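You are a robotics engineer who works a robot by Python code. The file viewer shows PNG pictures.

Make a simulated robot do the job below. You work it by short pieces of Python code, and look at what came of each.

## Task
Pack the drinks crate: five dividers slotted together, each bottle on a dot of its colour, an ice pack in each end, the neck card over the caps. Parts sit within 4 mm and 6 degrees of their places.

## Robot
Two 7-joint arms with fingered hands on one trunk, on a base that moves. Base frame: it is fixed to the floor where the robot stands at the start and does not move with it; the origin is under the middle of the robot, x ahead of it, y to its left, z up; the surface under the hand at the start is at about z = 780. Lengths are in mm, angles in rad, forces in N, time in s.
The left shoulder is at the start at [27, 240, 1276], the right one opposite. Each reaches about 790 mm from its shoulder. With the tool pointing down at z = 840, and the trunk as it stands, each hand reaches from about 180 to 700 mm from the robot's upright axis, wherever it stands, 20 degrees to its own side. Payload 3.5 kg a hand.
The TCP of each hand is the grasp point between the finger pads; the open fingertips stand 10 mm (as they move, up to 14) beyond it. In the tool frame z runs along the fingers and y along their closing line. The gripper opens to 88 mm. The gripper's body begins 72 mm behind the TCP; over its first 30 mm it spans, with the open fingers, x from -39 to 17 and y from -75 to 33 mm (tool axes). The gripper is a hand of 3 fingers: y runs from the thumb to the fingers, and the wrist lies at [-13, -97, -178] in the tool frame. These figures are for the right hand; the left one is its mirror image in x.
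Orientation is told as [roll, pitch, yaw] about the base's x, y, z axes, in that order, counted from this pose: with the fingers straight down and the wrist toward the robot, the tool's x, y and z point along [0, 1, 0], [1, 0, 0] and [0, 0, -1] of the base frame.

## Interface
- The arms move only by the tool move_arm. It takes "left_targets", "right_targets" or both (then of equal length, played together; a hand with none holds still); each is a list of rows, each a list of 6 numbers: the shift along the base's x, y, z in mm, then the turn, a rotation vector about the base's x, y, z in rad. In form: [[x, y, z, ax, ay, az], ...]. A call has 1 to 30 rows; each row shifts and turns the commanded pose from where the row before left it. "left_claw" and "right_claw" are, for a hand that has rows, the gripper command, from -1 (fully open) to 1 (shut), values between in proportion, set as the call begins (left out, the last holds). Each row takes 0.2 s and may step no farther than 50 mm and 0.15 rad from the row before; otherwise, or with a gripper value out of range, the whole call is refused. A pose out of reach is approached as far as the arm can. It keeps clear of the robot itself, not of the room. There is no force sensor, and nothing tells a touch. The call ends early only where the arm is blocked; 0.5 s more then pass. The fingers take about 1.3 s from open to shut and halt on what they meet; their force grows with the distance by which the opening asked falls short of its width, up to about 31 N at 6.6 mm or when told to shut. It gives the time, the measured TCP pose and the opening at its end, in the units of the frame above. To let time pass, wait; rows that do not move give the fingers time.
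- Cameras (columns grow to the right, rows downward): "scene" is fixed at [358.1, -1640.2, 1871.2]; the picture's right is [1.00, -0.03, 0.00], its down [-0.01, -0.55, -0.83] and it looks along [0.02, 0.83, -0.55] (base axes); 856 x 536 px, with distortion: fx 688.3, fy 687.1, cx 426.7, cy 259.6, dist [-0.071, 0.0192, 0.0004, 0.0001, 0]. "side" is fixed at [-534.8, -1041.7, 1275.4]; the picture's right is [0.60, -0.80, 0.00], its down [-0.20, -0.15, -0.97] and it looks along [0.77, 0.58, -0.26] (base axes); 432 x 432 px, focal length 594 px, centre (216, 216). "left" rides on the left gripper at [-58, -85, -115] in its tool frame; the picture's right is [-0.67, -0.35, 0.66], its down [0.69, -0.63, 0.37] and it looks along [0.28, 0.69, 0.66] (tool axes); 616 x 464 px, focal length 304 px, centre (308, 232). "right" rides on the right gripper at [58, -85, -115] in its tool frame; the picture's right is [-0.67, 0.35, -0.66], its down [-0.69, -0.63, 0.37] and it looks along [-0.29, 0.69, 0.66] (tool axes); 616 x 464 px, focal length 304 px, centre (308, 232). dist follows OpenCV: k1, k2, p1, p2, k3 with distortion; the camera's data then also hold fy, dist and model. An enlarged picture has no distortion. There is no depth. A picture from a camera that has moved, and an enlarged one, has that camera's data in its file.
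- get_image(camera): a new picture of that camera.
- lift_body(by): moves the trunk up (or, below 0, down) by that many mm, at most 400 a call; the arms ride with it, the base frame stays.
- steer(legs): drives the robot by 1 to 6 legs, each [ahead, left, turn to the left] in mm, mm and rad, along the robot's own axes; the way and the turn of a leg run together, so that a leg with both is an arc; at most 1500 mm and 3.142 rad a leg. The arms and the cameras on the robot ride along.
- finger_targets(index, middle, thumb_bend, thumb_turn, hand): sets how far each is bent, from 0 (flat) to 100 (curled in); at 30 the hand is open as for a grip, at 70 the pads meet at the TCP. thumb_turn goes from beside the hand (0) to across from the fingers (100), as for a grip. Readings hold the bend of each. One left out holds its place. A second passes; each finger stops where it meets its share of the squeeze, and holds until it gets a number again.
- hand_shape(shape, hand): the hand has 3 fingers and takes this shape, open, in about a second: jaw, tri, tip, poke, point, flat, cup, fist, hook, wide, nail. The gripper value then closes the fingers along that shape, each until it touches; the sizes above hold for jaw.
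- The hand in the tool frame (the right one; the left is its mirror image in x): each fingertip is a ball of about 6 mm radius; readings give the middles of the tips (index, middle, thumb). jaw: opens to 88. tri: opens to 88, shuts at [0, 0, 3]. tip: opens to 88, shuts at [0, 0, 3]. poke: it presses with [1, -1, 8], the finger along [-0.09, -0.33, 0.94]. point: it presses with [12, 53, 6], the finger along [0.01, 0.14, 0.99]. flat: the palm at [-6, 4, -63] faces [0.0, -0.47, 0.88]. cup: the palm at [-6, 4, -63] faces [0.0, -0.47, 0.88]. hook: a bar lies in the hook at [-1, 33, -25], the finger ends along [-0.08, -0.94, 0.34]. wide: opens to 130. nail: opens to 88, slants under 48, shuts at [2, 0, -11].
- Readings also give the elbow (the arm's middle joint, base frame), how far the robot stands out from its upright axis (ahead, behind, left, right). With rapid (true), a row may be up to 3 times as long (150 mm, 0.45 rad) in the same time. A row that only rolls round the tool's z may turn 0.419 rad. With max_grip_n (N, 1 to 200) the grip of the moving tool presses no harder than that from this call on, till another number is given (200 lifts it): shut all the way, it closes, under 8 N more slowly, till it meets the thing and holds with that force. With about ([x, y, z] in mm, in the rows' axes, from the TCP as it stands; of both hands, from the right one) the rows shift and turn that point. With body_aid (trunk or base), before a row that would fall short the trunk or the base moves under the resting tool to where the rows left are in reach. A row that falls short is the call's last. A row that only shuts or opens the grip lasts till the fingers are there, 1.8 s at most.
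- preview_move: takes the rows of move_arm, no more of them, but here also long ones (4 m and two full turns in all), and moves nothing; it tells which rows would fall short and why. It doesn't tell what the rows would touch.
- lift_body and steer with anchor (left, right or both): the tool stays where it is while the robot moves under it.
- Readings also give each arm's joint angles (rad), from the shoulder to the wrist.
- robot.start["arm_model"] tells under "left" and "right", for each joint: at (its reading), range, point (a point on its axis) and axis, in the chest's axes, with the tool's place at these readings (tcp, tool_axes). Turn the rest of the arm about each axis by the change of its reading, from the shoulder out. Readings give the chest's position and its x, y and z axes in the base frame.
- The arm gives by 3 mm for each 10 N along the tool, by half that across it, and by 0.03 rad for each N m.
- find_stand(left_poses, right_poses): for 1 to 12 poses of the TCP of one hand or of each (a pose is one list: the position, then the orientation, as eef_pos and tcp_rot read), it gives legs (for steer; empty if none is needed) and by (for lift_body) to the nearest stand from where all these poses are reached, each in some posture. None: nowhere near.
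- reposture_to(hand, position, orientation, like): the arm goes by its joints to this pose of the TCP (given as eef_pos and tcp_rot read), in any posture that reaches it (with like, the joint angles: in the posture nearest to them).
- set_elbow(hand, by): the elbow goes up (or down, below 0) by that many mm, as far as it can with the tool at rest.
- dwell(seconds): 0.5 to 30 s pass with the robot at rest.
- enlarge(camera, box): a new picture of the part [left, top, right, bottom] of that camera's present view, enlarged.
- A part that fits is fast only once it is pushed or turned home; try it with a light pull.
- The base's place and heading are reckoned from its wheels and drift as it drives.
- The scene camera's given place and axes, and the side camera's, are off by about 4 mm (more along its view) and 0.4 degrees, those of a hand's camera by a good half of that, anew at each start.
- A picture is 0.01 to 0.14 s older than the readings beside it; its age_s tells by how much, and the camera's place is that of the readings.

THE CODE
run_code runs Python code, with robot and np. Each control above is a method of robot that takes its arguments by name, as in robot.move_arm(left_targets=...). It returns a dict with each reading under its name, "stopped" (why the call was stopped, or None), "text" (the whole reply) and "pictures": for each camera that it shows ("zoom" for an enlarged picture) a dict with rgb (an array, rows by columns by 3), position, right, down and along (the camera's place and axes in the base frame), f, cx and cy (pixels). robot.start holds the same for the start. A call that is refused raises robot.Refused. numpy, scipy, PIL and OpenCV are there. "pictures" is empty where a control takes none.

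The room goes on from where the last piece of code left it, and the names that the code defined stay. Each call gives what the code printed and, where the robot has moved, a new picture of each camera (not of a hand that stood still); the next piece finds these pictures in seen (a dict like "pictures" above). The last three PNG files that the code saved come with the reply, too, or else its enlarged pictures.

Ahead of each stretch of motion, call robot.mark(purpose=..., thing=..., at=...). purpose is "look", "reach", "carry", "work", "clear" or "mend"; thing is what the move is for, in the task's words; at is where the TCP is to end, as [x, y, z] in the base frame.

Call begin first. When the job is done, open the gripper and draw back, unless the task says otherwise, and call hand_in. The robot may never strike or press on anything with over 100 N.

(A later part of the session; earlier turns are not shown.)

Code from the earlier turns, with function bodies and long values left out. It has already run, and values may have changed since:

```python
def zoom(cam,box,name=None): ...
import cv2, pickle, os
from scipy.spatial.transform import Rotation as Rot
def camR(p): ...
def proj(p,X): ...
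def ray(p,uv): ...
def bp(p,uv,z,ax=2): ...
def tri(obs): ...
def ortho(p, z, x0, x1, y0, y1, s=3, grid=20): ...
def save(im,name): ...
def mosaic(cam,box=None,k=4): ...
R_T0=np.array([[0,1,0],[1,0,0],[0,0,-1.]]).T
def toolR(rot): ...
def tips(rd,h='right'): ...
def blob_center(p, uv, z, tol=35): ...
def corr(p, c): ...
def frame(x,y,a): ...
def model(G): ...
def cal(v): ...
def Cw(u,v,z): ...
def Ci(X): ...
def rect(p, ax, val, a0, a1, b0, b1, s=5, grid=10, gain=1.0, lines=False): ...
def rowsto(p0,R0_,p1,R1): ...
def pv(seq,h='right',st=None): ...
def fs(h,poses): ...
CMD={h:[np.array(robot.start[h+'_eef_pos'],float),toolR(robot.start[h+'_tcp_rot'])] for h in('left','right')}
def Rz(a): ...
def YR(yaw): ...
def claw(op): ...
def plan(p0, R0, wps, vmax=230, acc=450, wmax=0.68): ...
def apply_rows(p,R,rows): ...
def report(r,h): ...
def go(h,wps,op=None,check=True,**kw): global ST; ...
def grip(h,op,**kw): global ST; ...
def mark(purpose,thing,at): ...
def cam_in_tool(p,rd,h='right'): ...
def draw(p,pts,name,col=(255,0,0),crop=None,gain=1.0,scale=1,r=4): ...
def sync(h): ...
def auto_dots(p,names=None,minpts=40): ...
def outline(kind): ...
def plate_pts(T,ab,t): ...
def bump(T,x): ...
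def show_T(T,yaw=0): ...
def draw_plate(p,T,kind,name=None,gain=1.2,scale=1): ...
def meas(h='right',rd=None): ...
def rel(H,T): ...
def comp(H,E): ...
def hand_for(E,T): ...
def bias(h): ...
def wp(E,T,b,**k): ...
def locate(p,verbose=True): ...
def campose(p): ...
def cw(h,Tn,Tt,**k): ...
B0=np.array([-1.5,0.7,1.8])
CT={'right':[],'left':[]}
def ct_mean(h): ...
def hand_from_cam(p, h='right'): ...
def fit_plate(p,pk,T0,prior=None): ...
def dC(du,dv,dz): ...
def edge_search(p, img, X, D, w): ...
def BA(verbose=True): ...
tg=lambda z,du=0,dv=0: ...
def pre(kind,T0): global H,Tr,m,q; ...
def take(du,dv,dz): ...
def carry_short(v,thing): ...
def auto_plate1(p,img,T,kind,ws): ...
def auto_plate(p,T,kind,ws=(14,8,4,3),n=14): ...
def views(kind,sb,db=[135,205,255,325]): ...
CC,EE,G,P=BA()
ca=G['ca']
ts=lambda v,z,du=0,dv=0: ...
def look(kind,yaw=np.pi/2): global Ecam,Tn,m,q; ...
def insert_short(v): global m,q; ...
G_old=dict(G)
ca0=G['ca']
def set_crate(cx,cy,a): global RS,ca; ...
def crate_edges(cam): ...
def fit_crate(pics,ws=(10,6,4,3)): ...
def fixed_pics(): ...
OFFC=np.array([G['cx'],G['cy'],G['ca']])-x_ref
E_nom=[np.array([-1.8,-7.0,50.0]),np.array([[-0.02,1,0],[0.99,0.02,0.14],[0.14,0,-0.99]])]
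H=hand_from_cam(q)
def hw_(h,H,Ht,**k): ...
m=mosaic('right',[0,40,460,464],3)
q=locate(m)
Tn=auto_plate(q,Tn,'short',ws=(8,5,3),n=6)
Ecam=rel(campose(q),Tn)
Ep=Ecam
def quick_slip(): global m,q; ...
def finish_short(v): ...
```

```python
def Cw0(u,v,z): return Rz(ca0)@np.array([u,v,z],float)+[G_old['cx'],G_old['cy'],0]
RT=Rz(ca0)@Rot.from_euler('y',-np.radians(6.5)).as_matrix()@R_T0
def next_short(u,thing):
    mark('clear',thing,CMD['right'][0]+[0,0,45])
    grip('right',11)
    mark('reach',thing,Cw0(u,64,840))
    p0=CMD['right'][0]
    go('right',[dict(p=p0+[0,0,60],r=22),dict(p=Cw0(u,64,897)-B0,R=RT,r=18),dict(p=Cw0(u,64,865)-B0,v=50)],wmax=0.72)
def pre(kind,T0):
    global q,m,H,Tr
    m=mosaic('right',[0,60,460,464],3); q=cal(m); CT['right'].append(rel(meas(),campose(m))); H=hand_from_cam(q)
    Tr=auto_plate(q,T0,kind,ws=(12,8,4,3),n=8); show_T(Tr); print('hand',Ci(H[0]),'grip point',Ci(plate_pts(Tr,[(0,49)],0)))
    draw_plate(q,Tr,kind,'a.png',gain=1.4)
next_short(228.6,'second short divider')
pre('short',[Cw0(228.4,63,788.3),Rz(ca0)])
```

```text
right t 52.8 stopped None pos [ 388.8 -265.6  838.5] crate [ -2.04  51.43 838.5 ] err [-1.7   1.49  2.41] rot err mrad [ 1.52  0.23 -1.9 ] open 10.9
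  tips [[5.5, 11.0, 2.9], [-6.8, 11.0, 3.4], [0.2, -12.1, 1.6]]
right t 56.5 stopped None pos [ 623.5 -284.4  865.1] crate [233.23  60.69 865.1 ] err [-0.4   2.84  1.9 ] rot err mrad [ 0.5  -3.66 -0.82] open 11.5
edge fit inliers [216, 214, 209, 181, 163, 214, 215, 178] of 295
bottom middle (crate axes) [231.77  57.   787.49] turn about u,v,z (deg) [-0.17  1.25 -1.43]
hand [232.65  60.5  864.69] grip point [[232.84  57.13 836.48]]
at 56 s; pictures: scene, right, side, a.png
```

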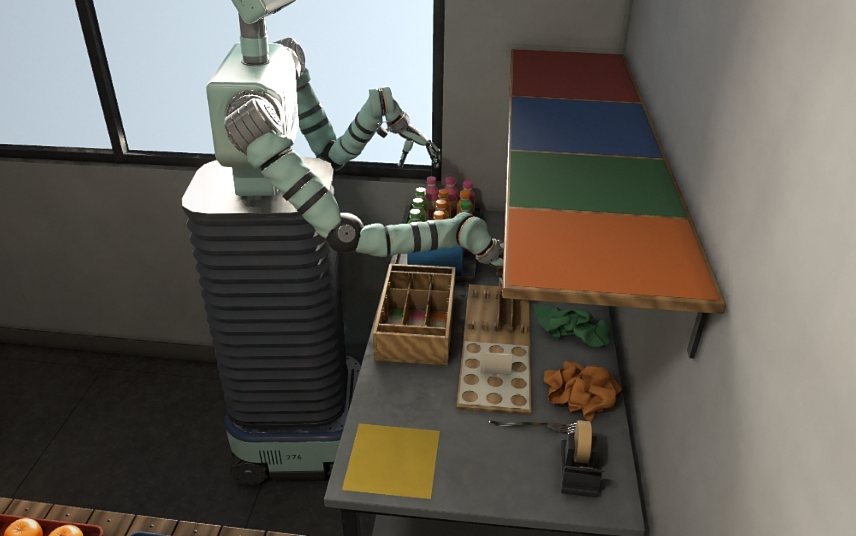

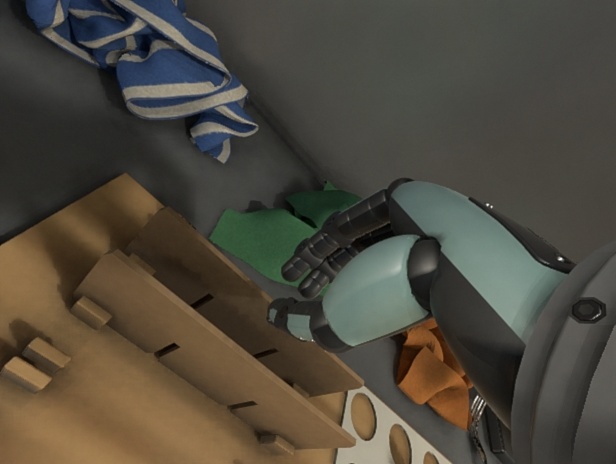

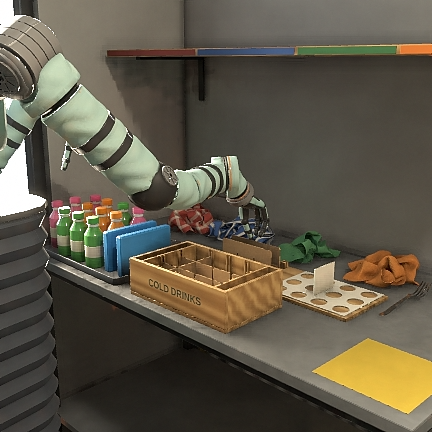

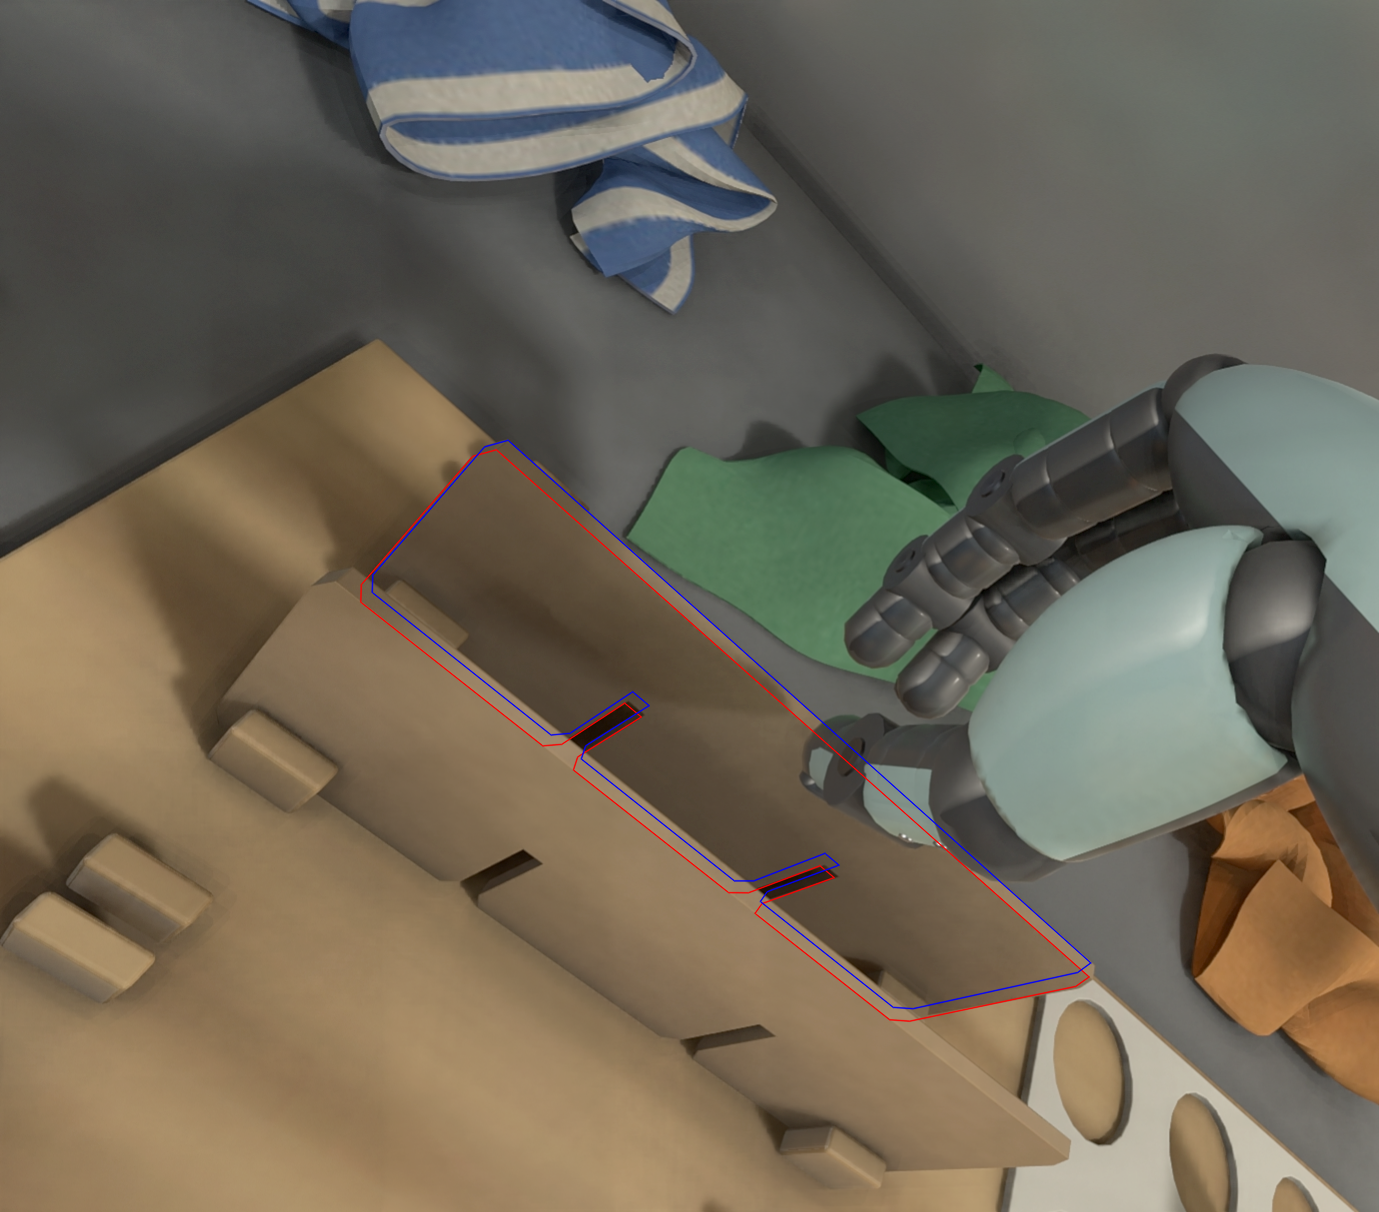

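```python
take(-0.3,-1.5,-25)
E=E_nom
def cam_from_hand(h='right'):
    e=ct_mean(h); c=CC[h]; return [e[0]+e[1]@c[:3],e[1]@Rot.from_rotvec(c[3:]).as_matrix()]
Ecam=rel(cam_from_hand(),E_nom)
r=carry_short(0,'second short divider')
look('short'); views('short',[360,250,503,340],[160,210,250,300])
```

```text
right t 57.6 stopped None pos [ 623.5 -286.8  840. ] crate [233.51  58.31 840.  ] err [0.08 1.89 1.8 ] rot err mrad [ 0.5  -3.66 -0.82] open 11.5
right t 58.5 stopped None pos [ 623.3 -286.8  840.1] crate [233.31  58.29 840.1 ] err [-0.12  1.89  1.9 ] rot err mrad [ 0.5  -3.66 -0.82] open 0.0
  tips [[6.8, 4.5, 3.3], [-10.4, 3.4, 3.4], [1.2, -6.4, 1.3]]
right t 62.4 stopped None pos [ 382.6 -313.9  918.7] crate [ -2.45   2.74 918.7 ] err [-1.96  4.38  1.12] rot err mrad [ 3.47 -0.93  0.29] open 0.0
dots 4 shift [ 1.85 -0.63  0.24] mrad [ 0.73  0.78 -1.95] rms 0.41
edge fit inliers [250, 248, 251, 250, 250, 248, 250, 250, 180, 248, 250, 249, 182, 252] of 295
bottom middle (crate axes) [ -0.74   2.83 869.05] turn about u,v,z (deg) [0.33 0.64 1.94]
at 62 s; pictures: scene, right, side, a.png, b.png, c.png
```

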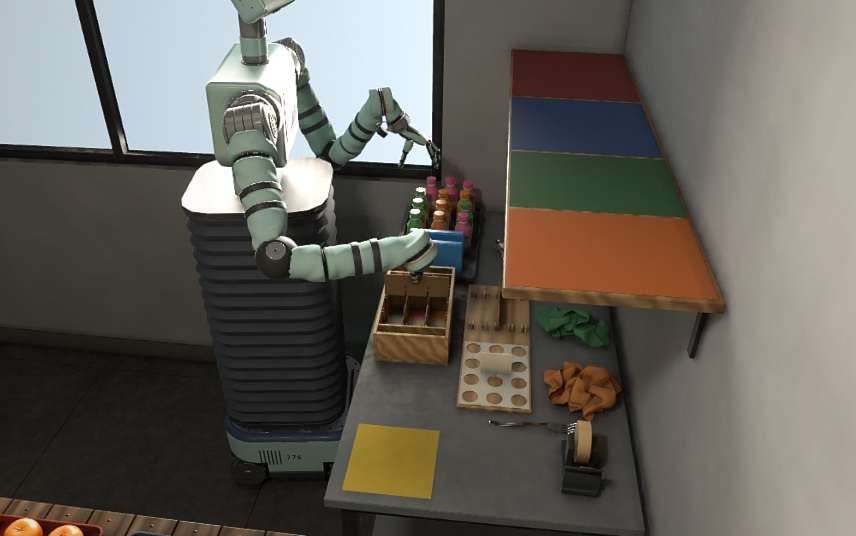

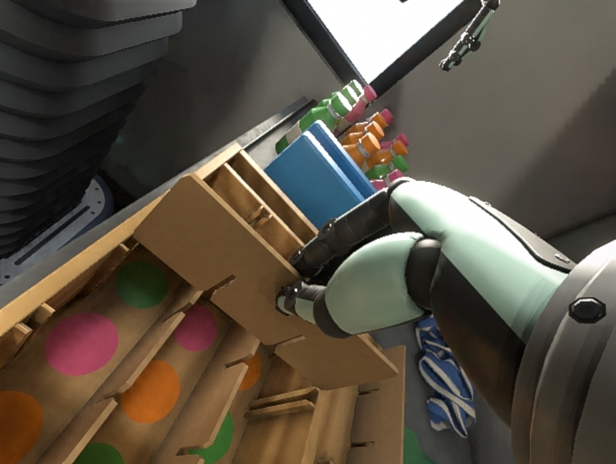

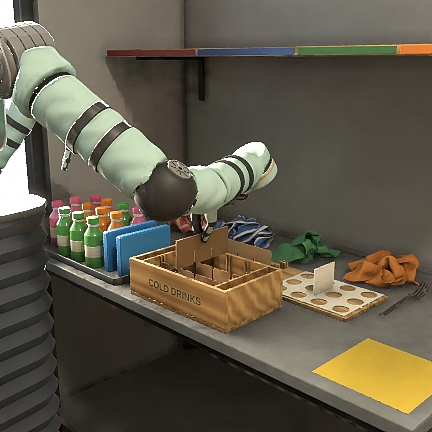

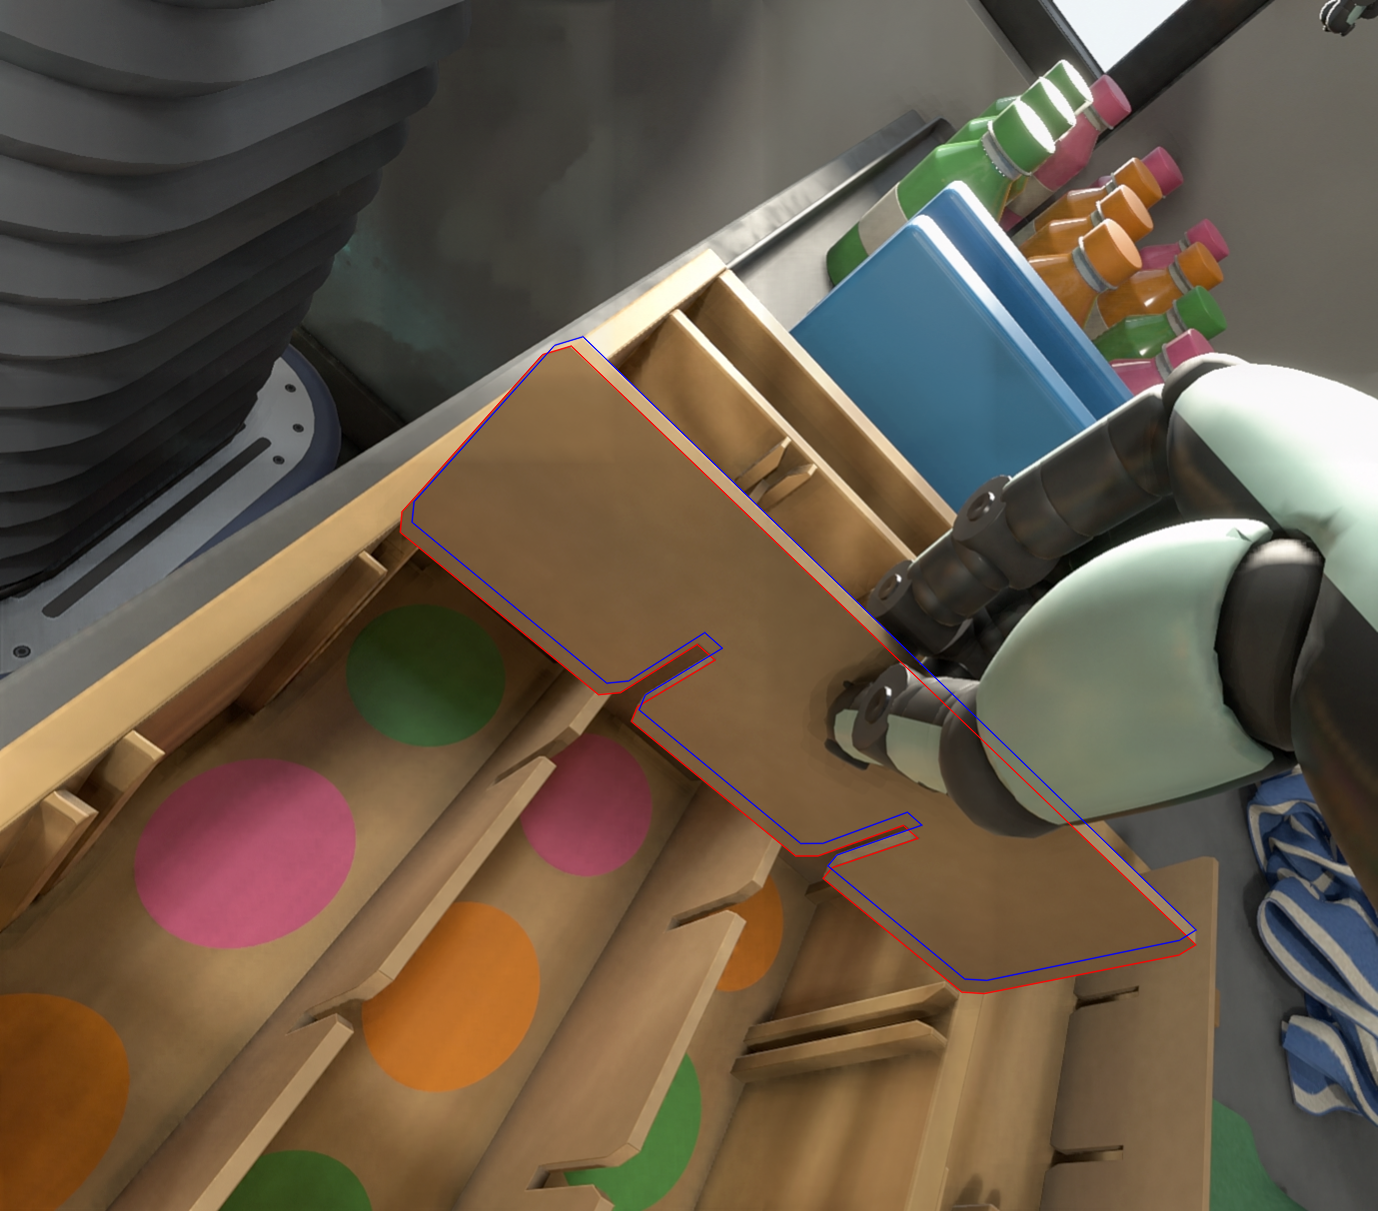

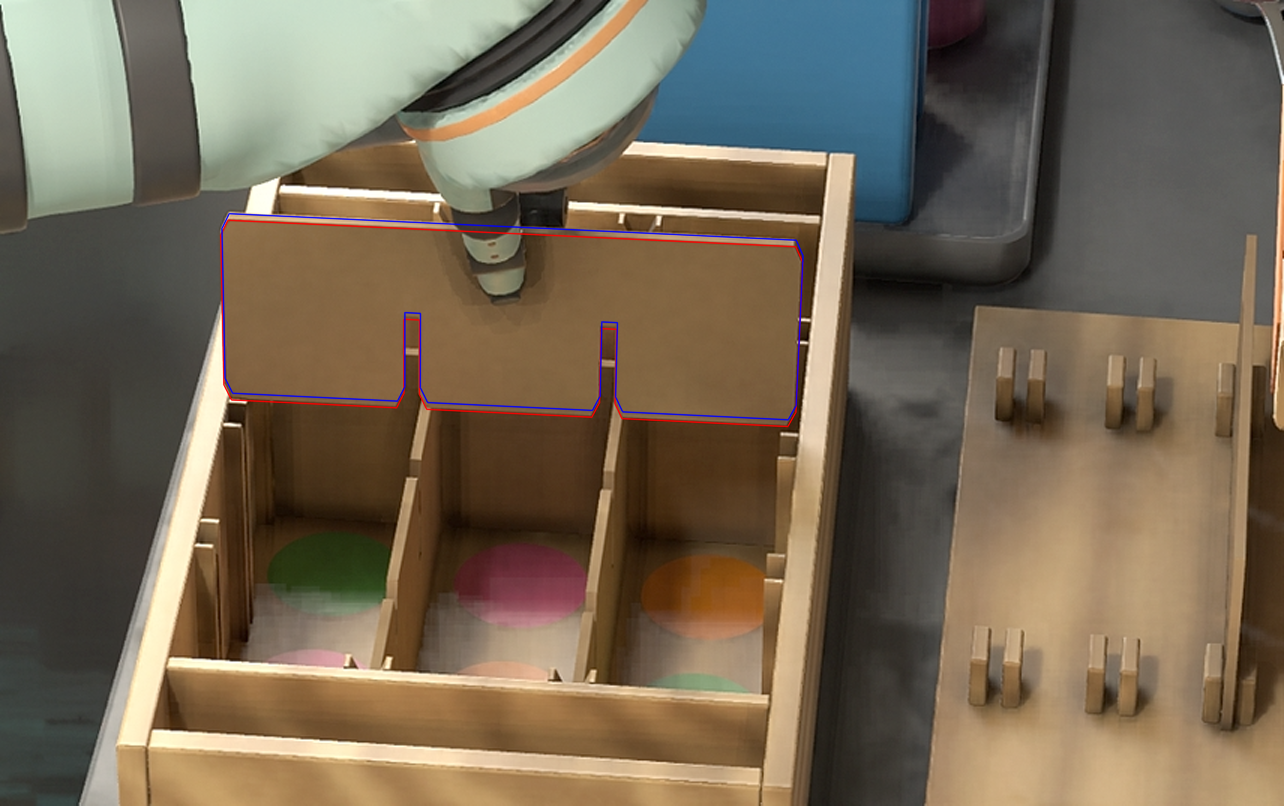

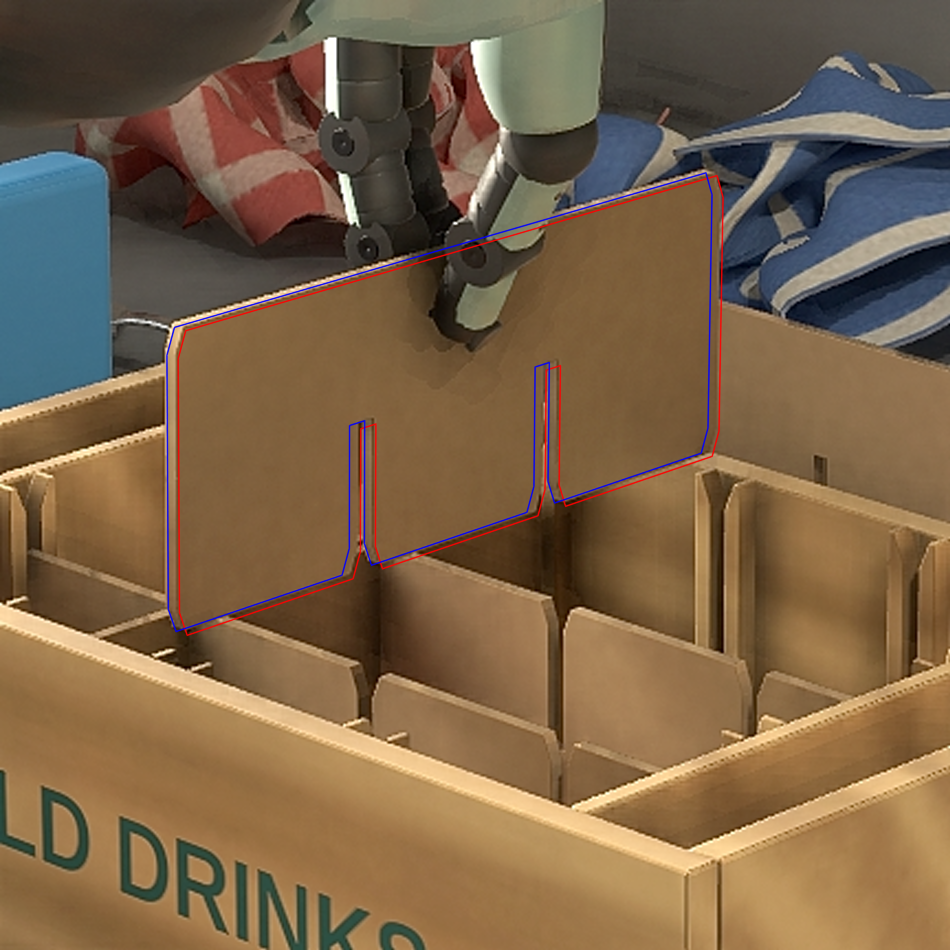

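```python
def Tinfo():
    c=Ci(Tn[0]); a=np.degrees(Rot.from_matrix(Rz(-ca)@Tn[1]@Rz(-np.pi/2)).as_rotvec()); return c,a
def enter_short(v):
    go('right',[cw('right',Tn,ts(v,865,0.2,0.2),v=20,r=1),cw('right',Tn,ts(v,862.3,0.2,0.2),v=15)],acc=120)
    look('short'); c,a=Tinfo()
    if abs(c[0])>1.6 or abs(c[1]-v)>2 or np.abs(a).max()>1.6: print('OFF'); return False
    go('right',[cw('right',Tn,ts(v,min(861.5,c[2]-0.3),0.2,0),v=8,r=0.5),cw('right',Tn,ts(v,853,0.2,0),v=14)],acc=80)
    look('short'); c,a=Tinfo(); print('corners',Ci(plate_pts(Tn,[(77.5,5),(-77.5,5)],0)))
    draw_plate(cal(zoom('scene',[360,250,503,340])|{'cam':'scene'}),Tn,'short','b.png',scale=1.2)
    return c[2]<855.5 and abs(a[1])<1.5
ok=enter_short(0); print(ok)
```

```text
right t 63.7 stopped None pos [ 383.  -319.3  912.3] crate [ -1.41  -2.58 912.3 ] err [-1.54  1.36  1.44] rot err mrad [3.31 7.27 4.8 ] open 0.0
dots 4 shift [ 0.83 -1.12  0.97] mrad [ 0.87 -0.31 -1.7 ] rms 0.68
edge fit inliers [256, 257, 256, 255, 257, 256, 257, 257, 183, 257, 256, 255, 179, 256] of 295
bottom middle (crate axes) [ -0.09  -1.94 863.33] turn about u,v,z (deg) [0.13 0.44 0.26]
right t 65.0 stopped None pos [ 383.6 -315.6  902.3] crate [ -1.26   1.17 902.3 ] err [-1.1   3.02  1.76] rot err mrad [ 9.09  4.33 -1.05] open 0.0
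dots 4 shift [ 0.91 -1.8  -0.27] mrad [-0.28 -0.14 -0.4 ] rms 0.65
edge fit inliers [246, 248, 247, 247, 245, 248, 249, 245, 182, 245, 249, 246, 192, 245] of 295
bottom middle (crate axes) [  0.07   0.57 851.53] turn about u,v,z (deg) [0.05 0.13 0.02]
corners [[-77.42   0.54 856.71]
 [ 77.58   0.6  856.35]]
True
at 65 s; pictures: scene, right, side, b.png
```

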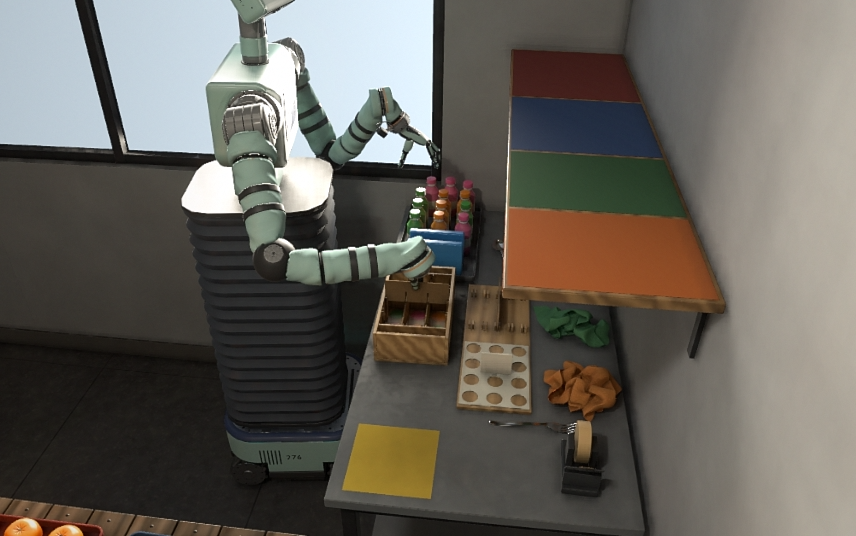

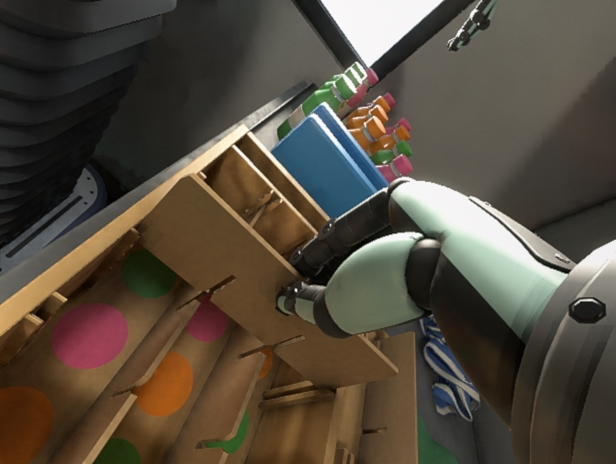

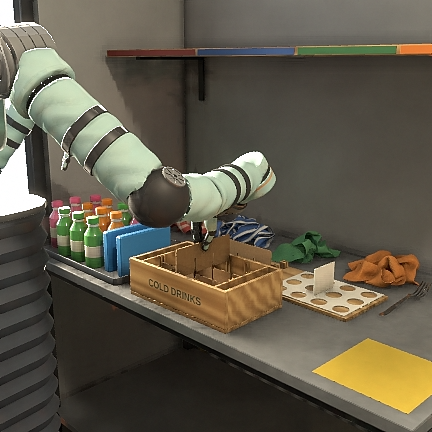

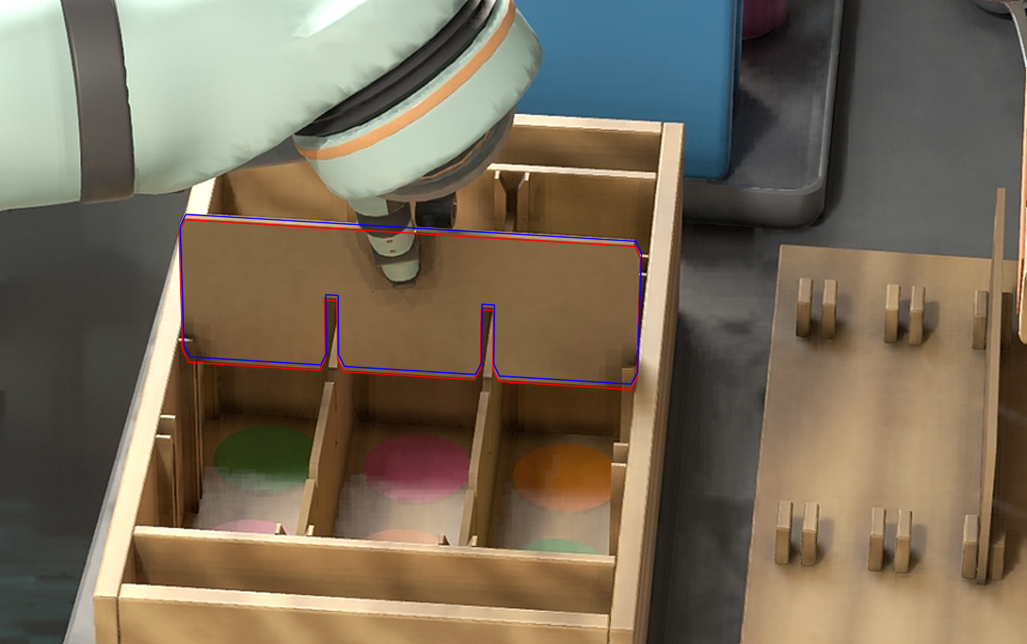

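```python
def quick_slip():
    global m,q
    m=mosaic('right',[150,140,458,464],2); q=cal(m); T1=comp(campose(q),Ecam); out=[]
    img=cv2.GaussianBlur(q['rgb'].astype(np.float32).mean(2),(0,0),0.8)
    for aa in (np.arange(35,68,2.),np.arange(-68,-52,1.)):
        ds=np.arange(-8,14,0.25); sc=[]
        def samp(t,b):
            uv=proj(q,plate_pts(T1,np.c_[aa,np.full(len(aa),b)],t)).astype(np.float32); return cv2.remap(img,uv[None,:,0],uv[None,:,1],cv2.INTER_LINEAR)[0]
        for d in ds: sc.append(np.mean(np.minimum(samp(0,60+d)-samp(-1.5,58+d),samp(0,60+d)-samp(3.5,60+d)+25)))
        sc=np.array(sc); w=np.maximum(sc-0.6*sc.max(),0); out.append(round(float((w*ds).sum()/w.sum()),1))
    print('top edge shift near/far',out,'z err',bias('right')[2].round(1)); return out
def finish_short(v):
    C0=[CMD['right'][0].copy(),CMD['right'][1].copy()]; E_=rel(C0,Tn); s0=np.array(quick_slip())
    def w_(z,**k):
        H=hand_for(E_,ts(v,z,0.1,0.1)); return dict(p=H[0],R=H[1],**k)
    for wps in ([w_(836,v=25)],[w_(823,v=40,r=1),w_(810,v=22)],[w_(789.2,v=40)]):
        go('right',wps,acc=150); s=np.array(quick_slip())-s0
        if np.abs(s).max()>2.5 or bias('right')[2]>5.5: print('NOT FREE'); save(q['rgb'],'a.png'); return False
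    m=mosaic('right',[0,60,460,464],2); q2=cal(m); T2=comp(campose(q2),Ecam); show_T(T2,np.pi/2)
    draw_plate(q2,T2,'short','a.png',scale=1.2,gain=1.4); return True
finish_short(0)
```

```text
top edge shift near/far [0.0, 0.1] z err 1.8
right t 66.1 stopped None pos [ 384.2 -316.2  887.3] crate [ -0.59   0.65 887.3 ] err [-0.36  2.83  2.29] rot err mrad [-0.69  0.02  0.23] open 0.0
top edge shift near/far [-0.0, -0.5] z err 2.3
right t 67.8 stopped None pos [ 384.7 -319.1  862.6] crate [  0.25  -2.17 862.6 ] err [ 0.14 -0.07  3.59] rot err mrad [-0.69  0.02  0.23] open 0.0
top edge shift near/far [-0.2, -0.6] z err 3.6
right t 68.9 stopped None pos [ 383.5 -316.5  840. ] crate [ -1.25   0.26 840.  ] err [-1.06  2.53  1.79] rot err mrad [-0.69  0.02  0.23] open 0.0
top edge shift near/far [-0.6, -0.2] z err 1.8
bottom middle (crate axes) [ -1.21   0.68 790.45] turn about u,v,z (deg) [-0.28 -0.26  0.07]
at 69 s; pictures: scene, right, side, a.png
```

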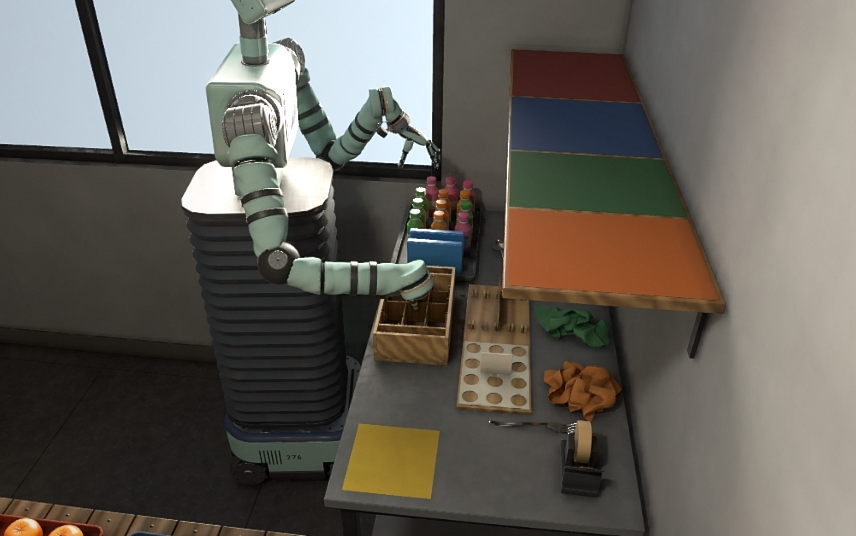

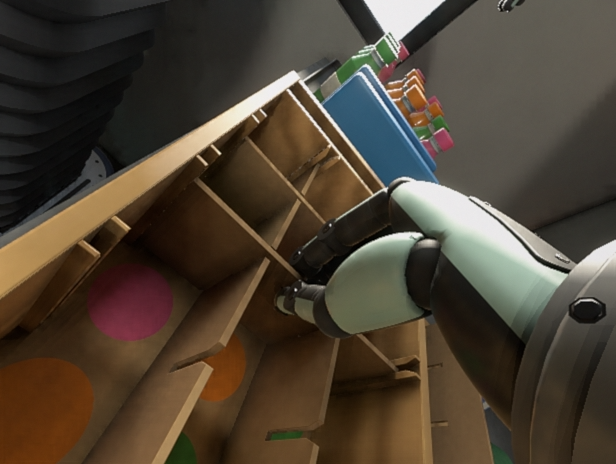

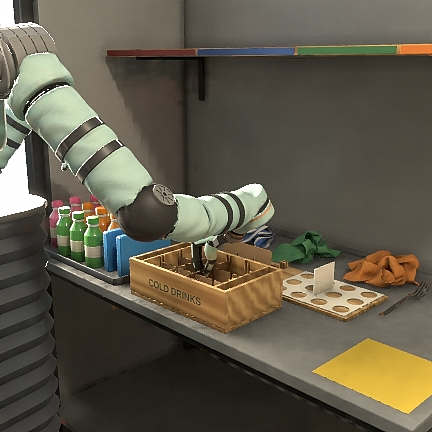

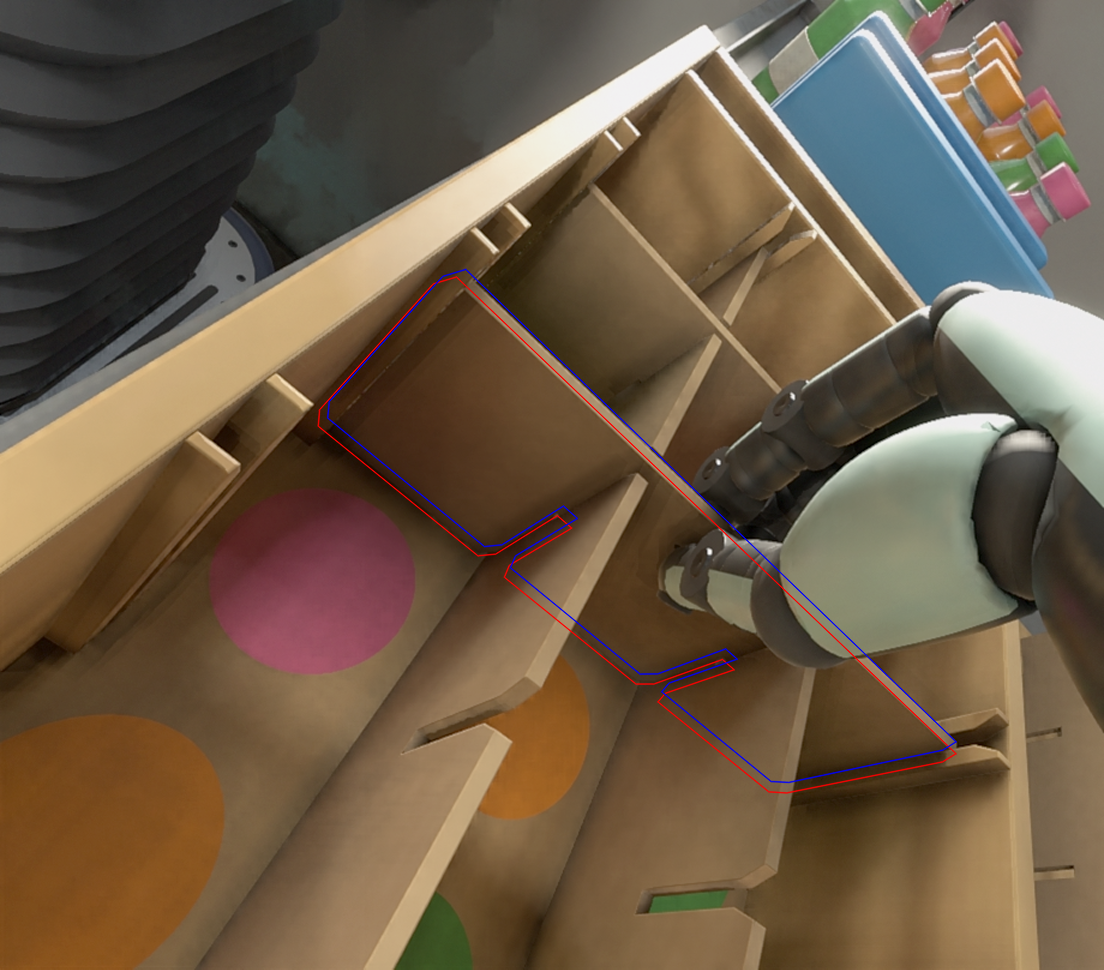

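```python
next_short(196,'third short divider')
pre('short',[Cw0(196.4,63,788.3),Rz(ca0)])
x=fit_crate(fixed_pics())+OFFC; print(x-[G['cx'],G['cy'],G['ca']])
```

```text
right t 70.1 stopped None pos [ 383.6 -316.6  840.3] crate [ -1.14   0.18 840.3 ] err [-0.96  2.43  2.09] rot err mrad [-0.69  0.02  0.23] open 11.0
  tips [[5.0, 10.6, 2.7], [-9.9, 11.0, 2.3], [-1.0, -12.1, 3.1]]
right t 73.7 stopped None pos [ 590.7 -282.6  865.4] crate [200.45  58.58 865.4 ] err [-0.9   0.18  2.2 ] rot err mrad [5.26 1.74 0.62] open 10.8
edge fit inliers [218, 212, 212, 165, 211, 205, 213, 211] of 295
bottom middle (crate axes) [200.32  57.38 788.78] turn about u,v,z (deg) [ 0.05 -0.02 -1.01]
hand [199.25  58.78 866.61] grip point [[200.3   57.33 837.78]]
crate [ 384.58 -316.23] -0.1216 inliers 889 of 1024
[ 0.08  0.29 -0.  ]
at 74 s; pictures: scene, right, side, a.png
```

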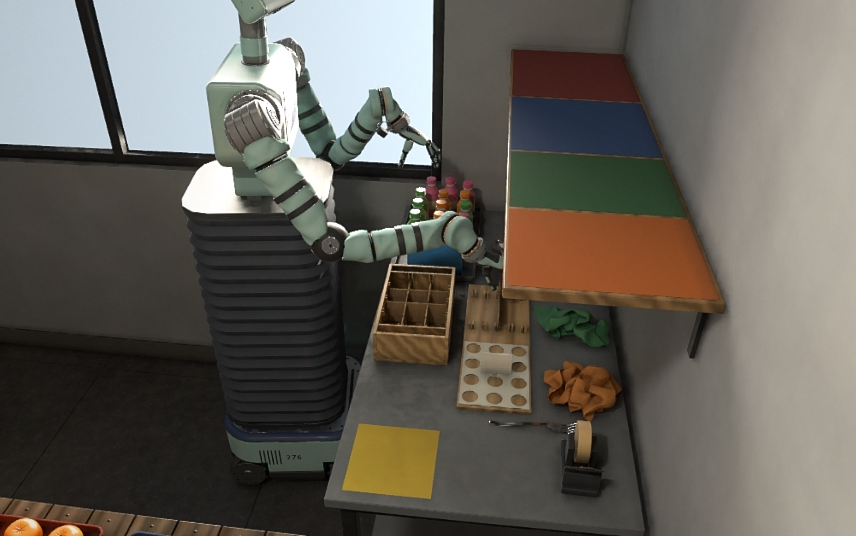

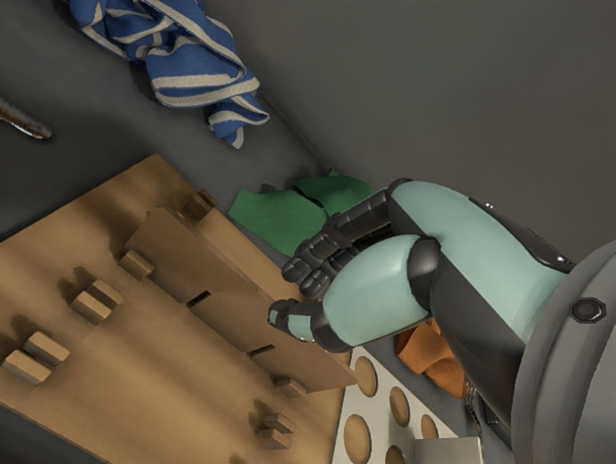

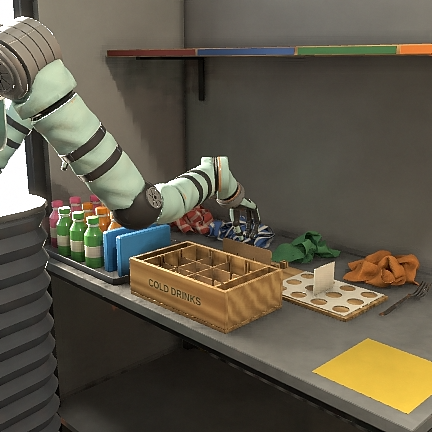

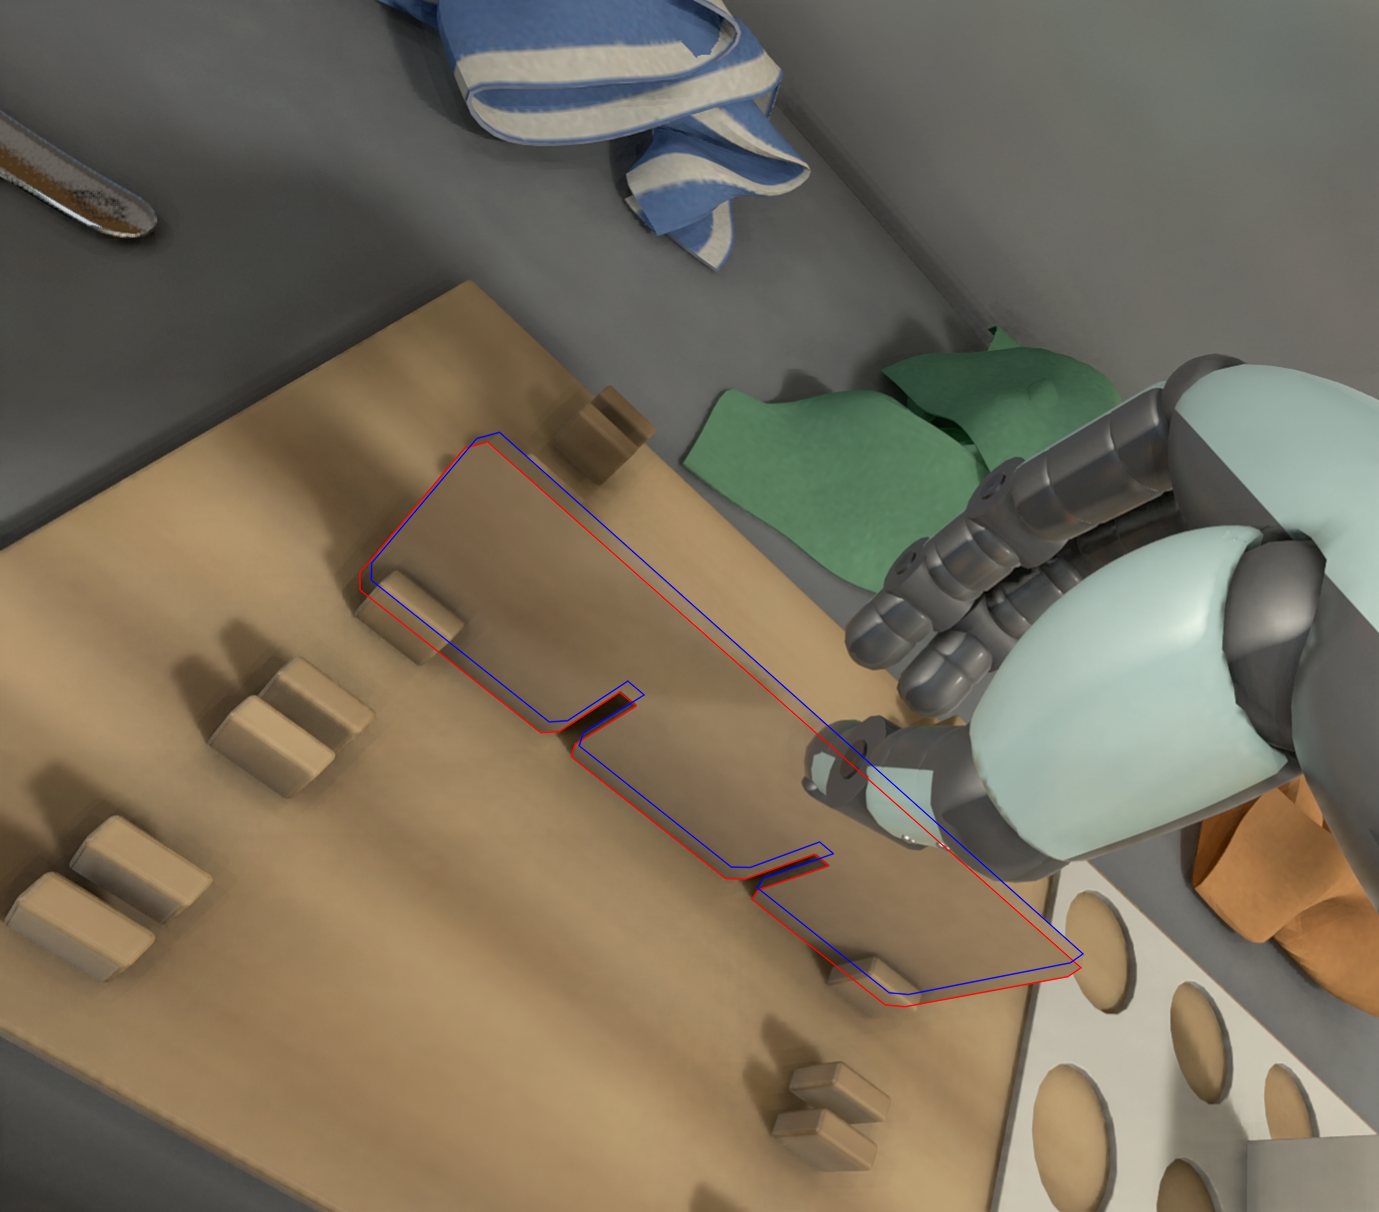

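```python
set_crate(*x)
take(0.5,0,-25.6)
E=E_nom; Ecam=rel(cam_from_hand(),E_nom); B0=np.array([-1.5,2.2,1.8])
r=carry_short(-53,'third short divider')
look('short'); views('short',[360,260,503,350],[175,215,265,305])
```

```text
right t 74.9 stopped None pos [ 590.7 -280.9  838.8] crate [200.15  60.12 838.8 ] err [-1.4   1.94  1.2 ] rot err mrad [3.01 0.04 1.4 ] open 10.8
right t 76.2 stopped None pos [ 591.  -280.8  839.1] crate [200.44  60.25 839.1 ] err [-1.1   2.04  1.5 ] rot err mrad [4.13 0.89 0.51] open 0.1
  tips [[5.4, 4.1, 3.4], [-10.6, 3.6, 1.7], [-0.4, -5.1, 2.1]]
right t 80.1 stopped None pos [ 377.1 -369.6  920.6] crate [ -1.29 -53.52 920.6 ] err [-1.2   2.51  3.02] rot err mrad [5.85 2.81 0.62] open 0.1
dots 3 shift [-0.05 -0.82  1.04] mrad [ 1.65  0.52 -0.59] rms 0.65
edge fit inliers [253, 253, 75, 73, 251, 251, 253, 253, 184, 253, 253, 254, 251, 253] of 295
bottom middle (crate axes) [  3.62 -53.59 869.55] turn about u,v,z (deg) [-0.2  -1.39  3.37]
at 80 s; pictures: scene, right, side, a.png, b.png, c.png
```

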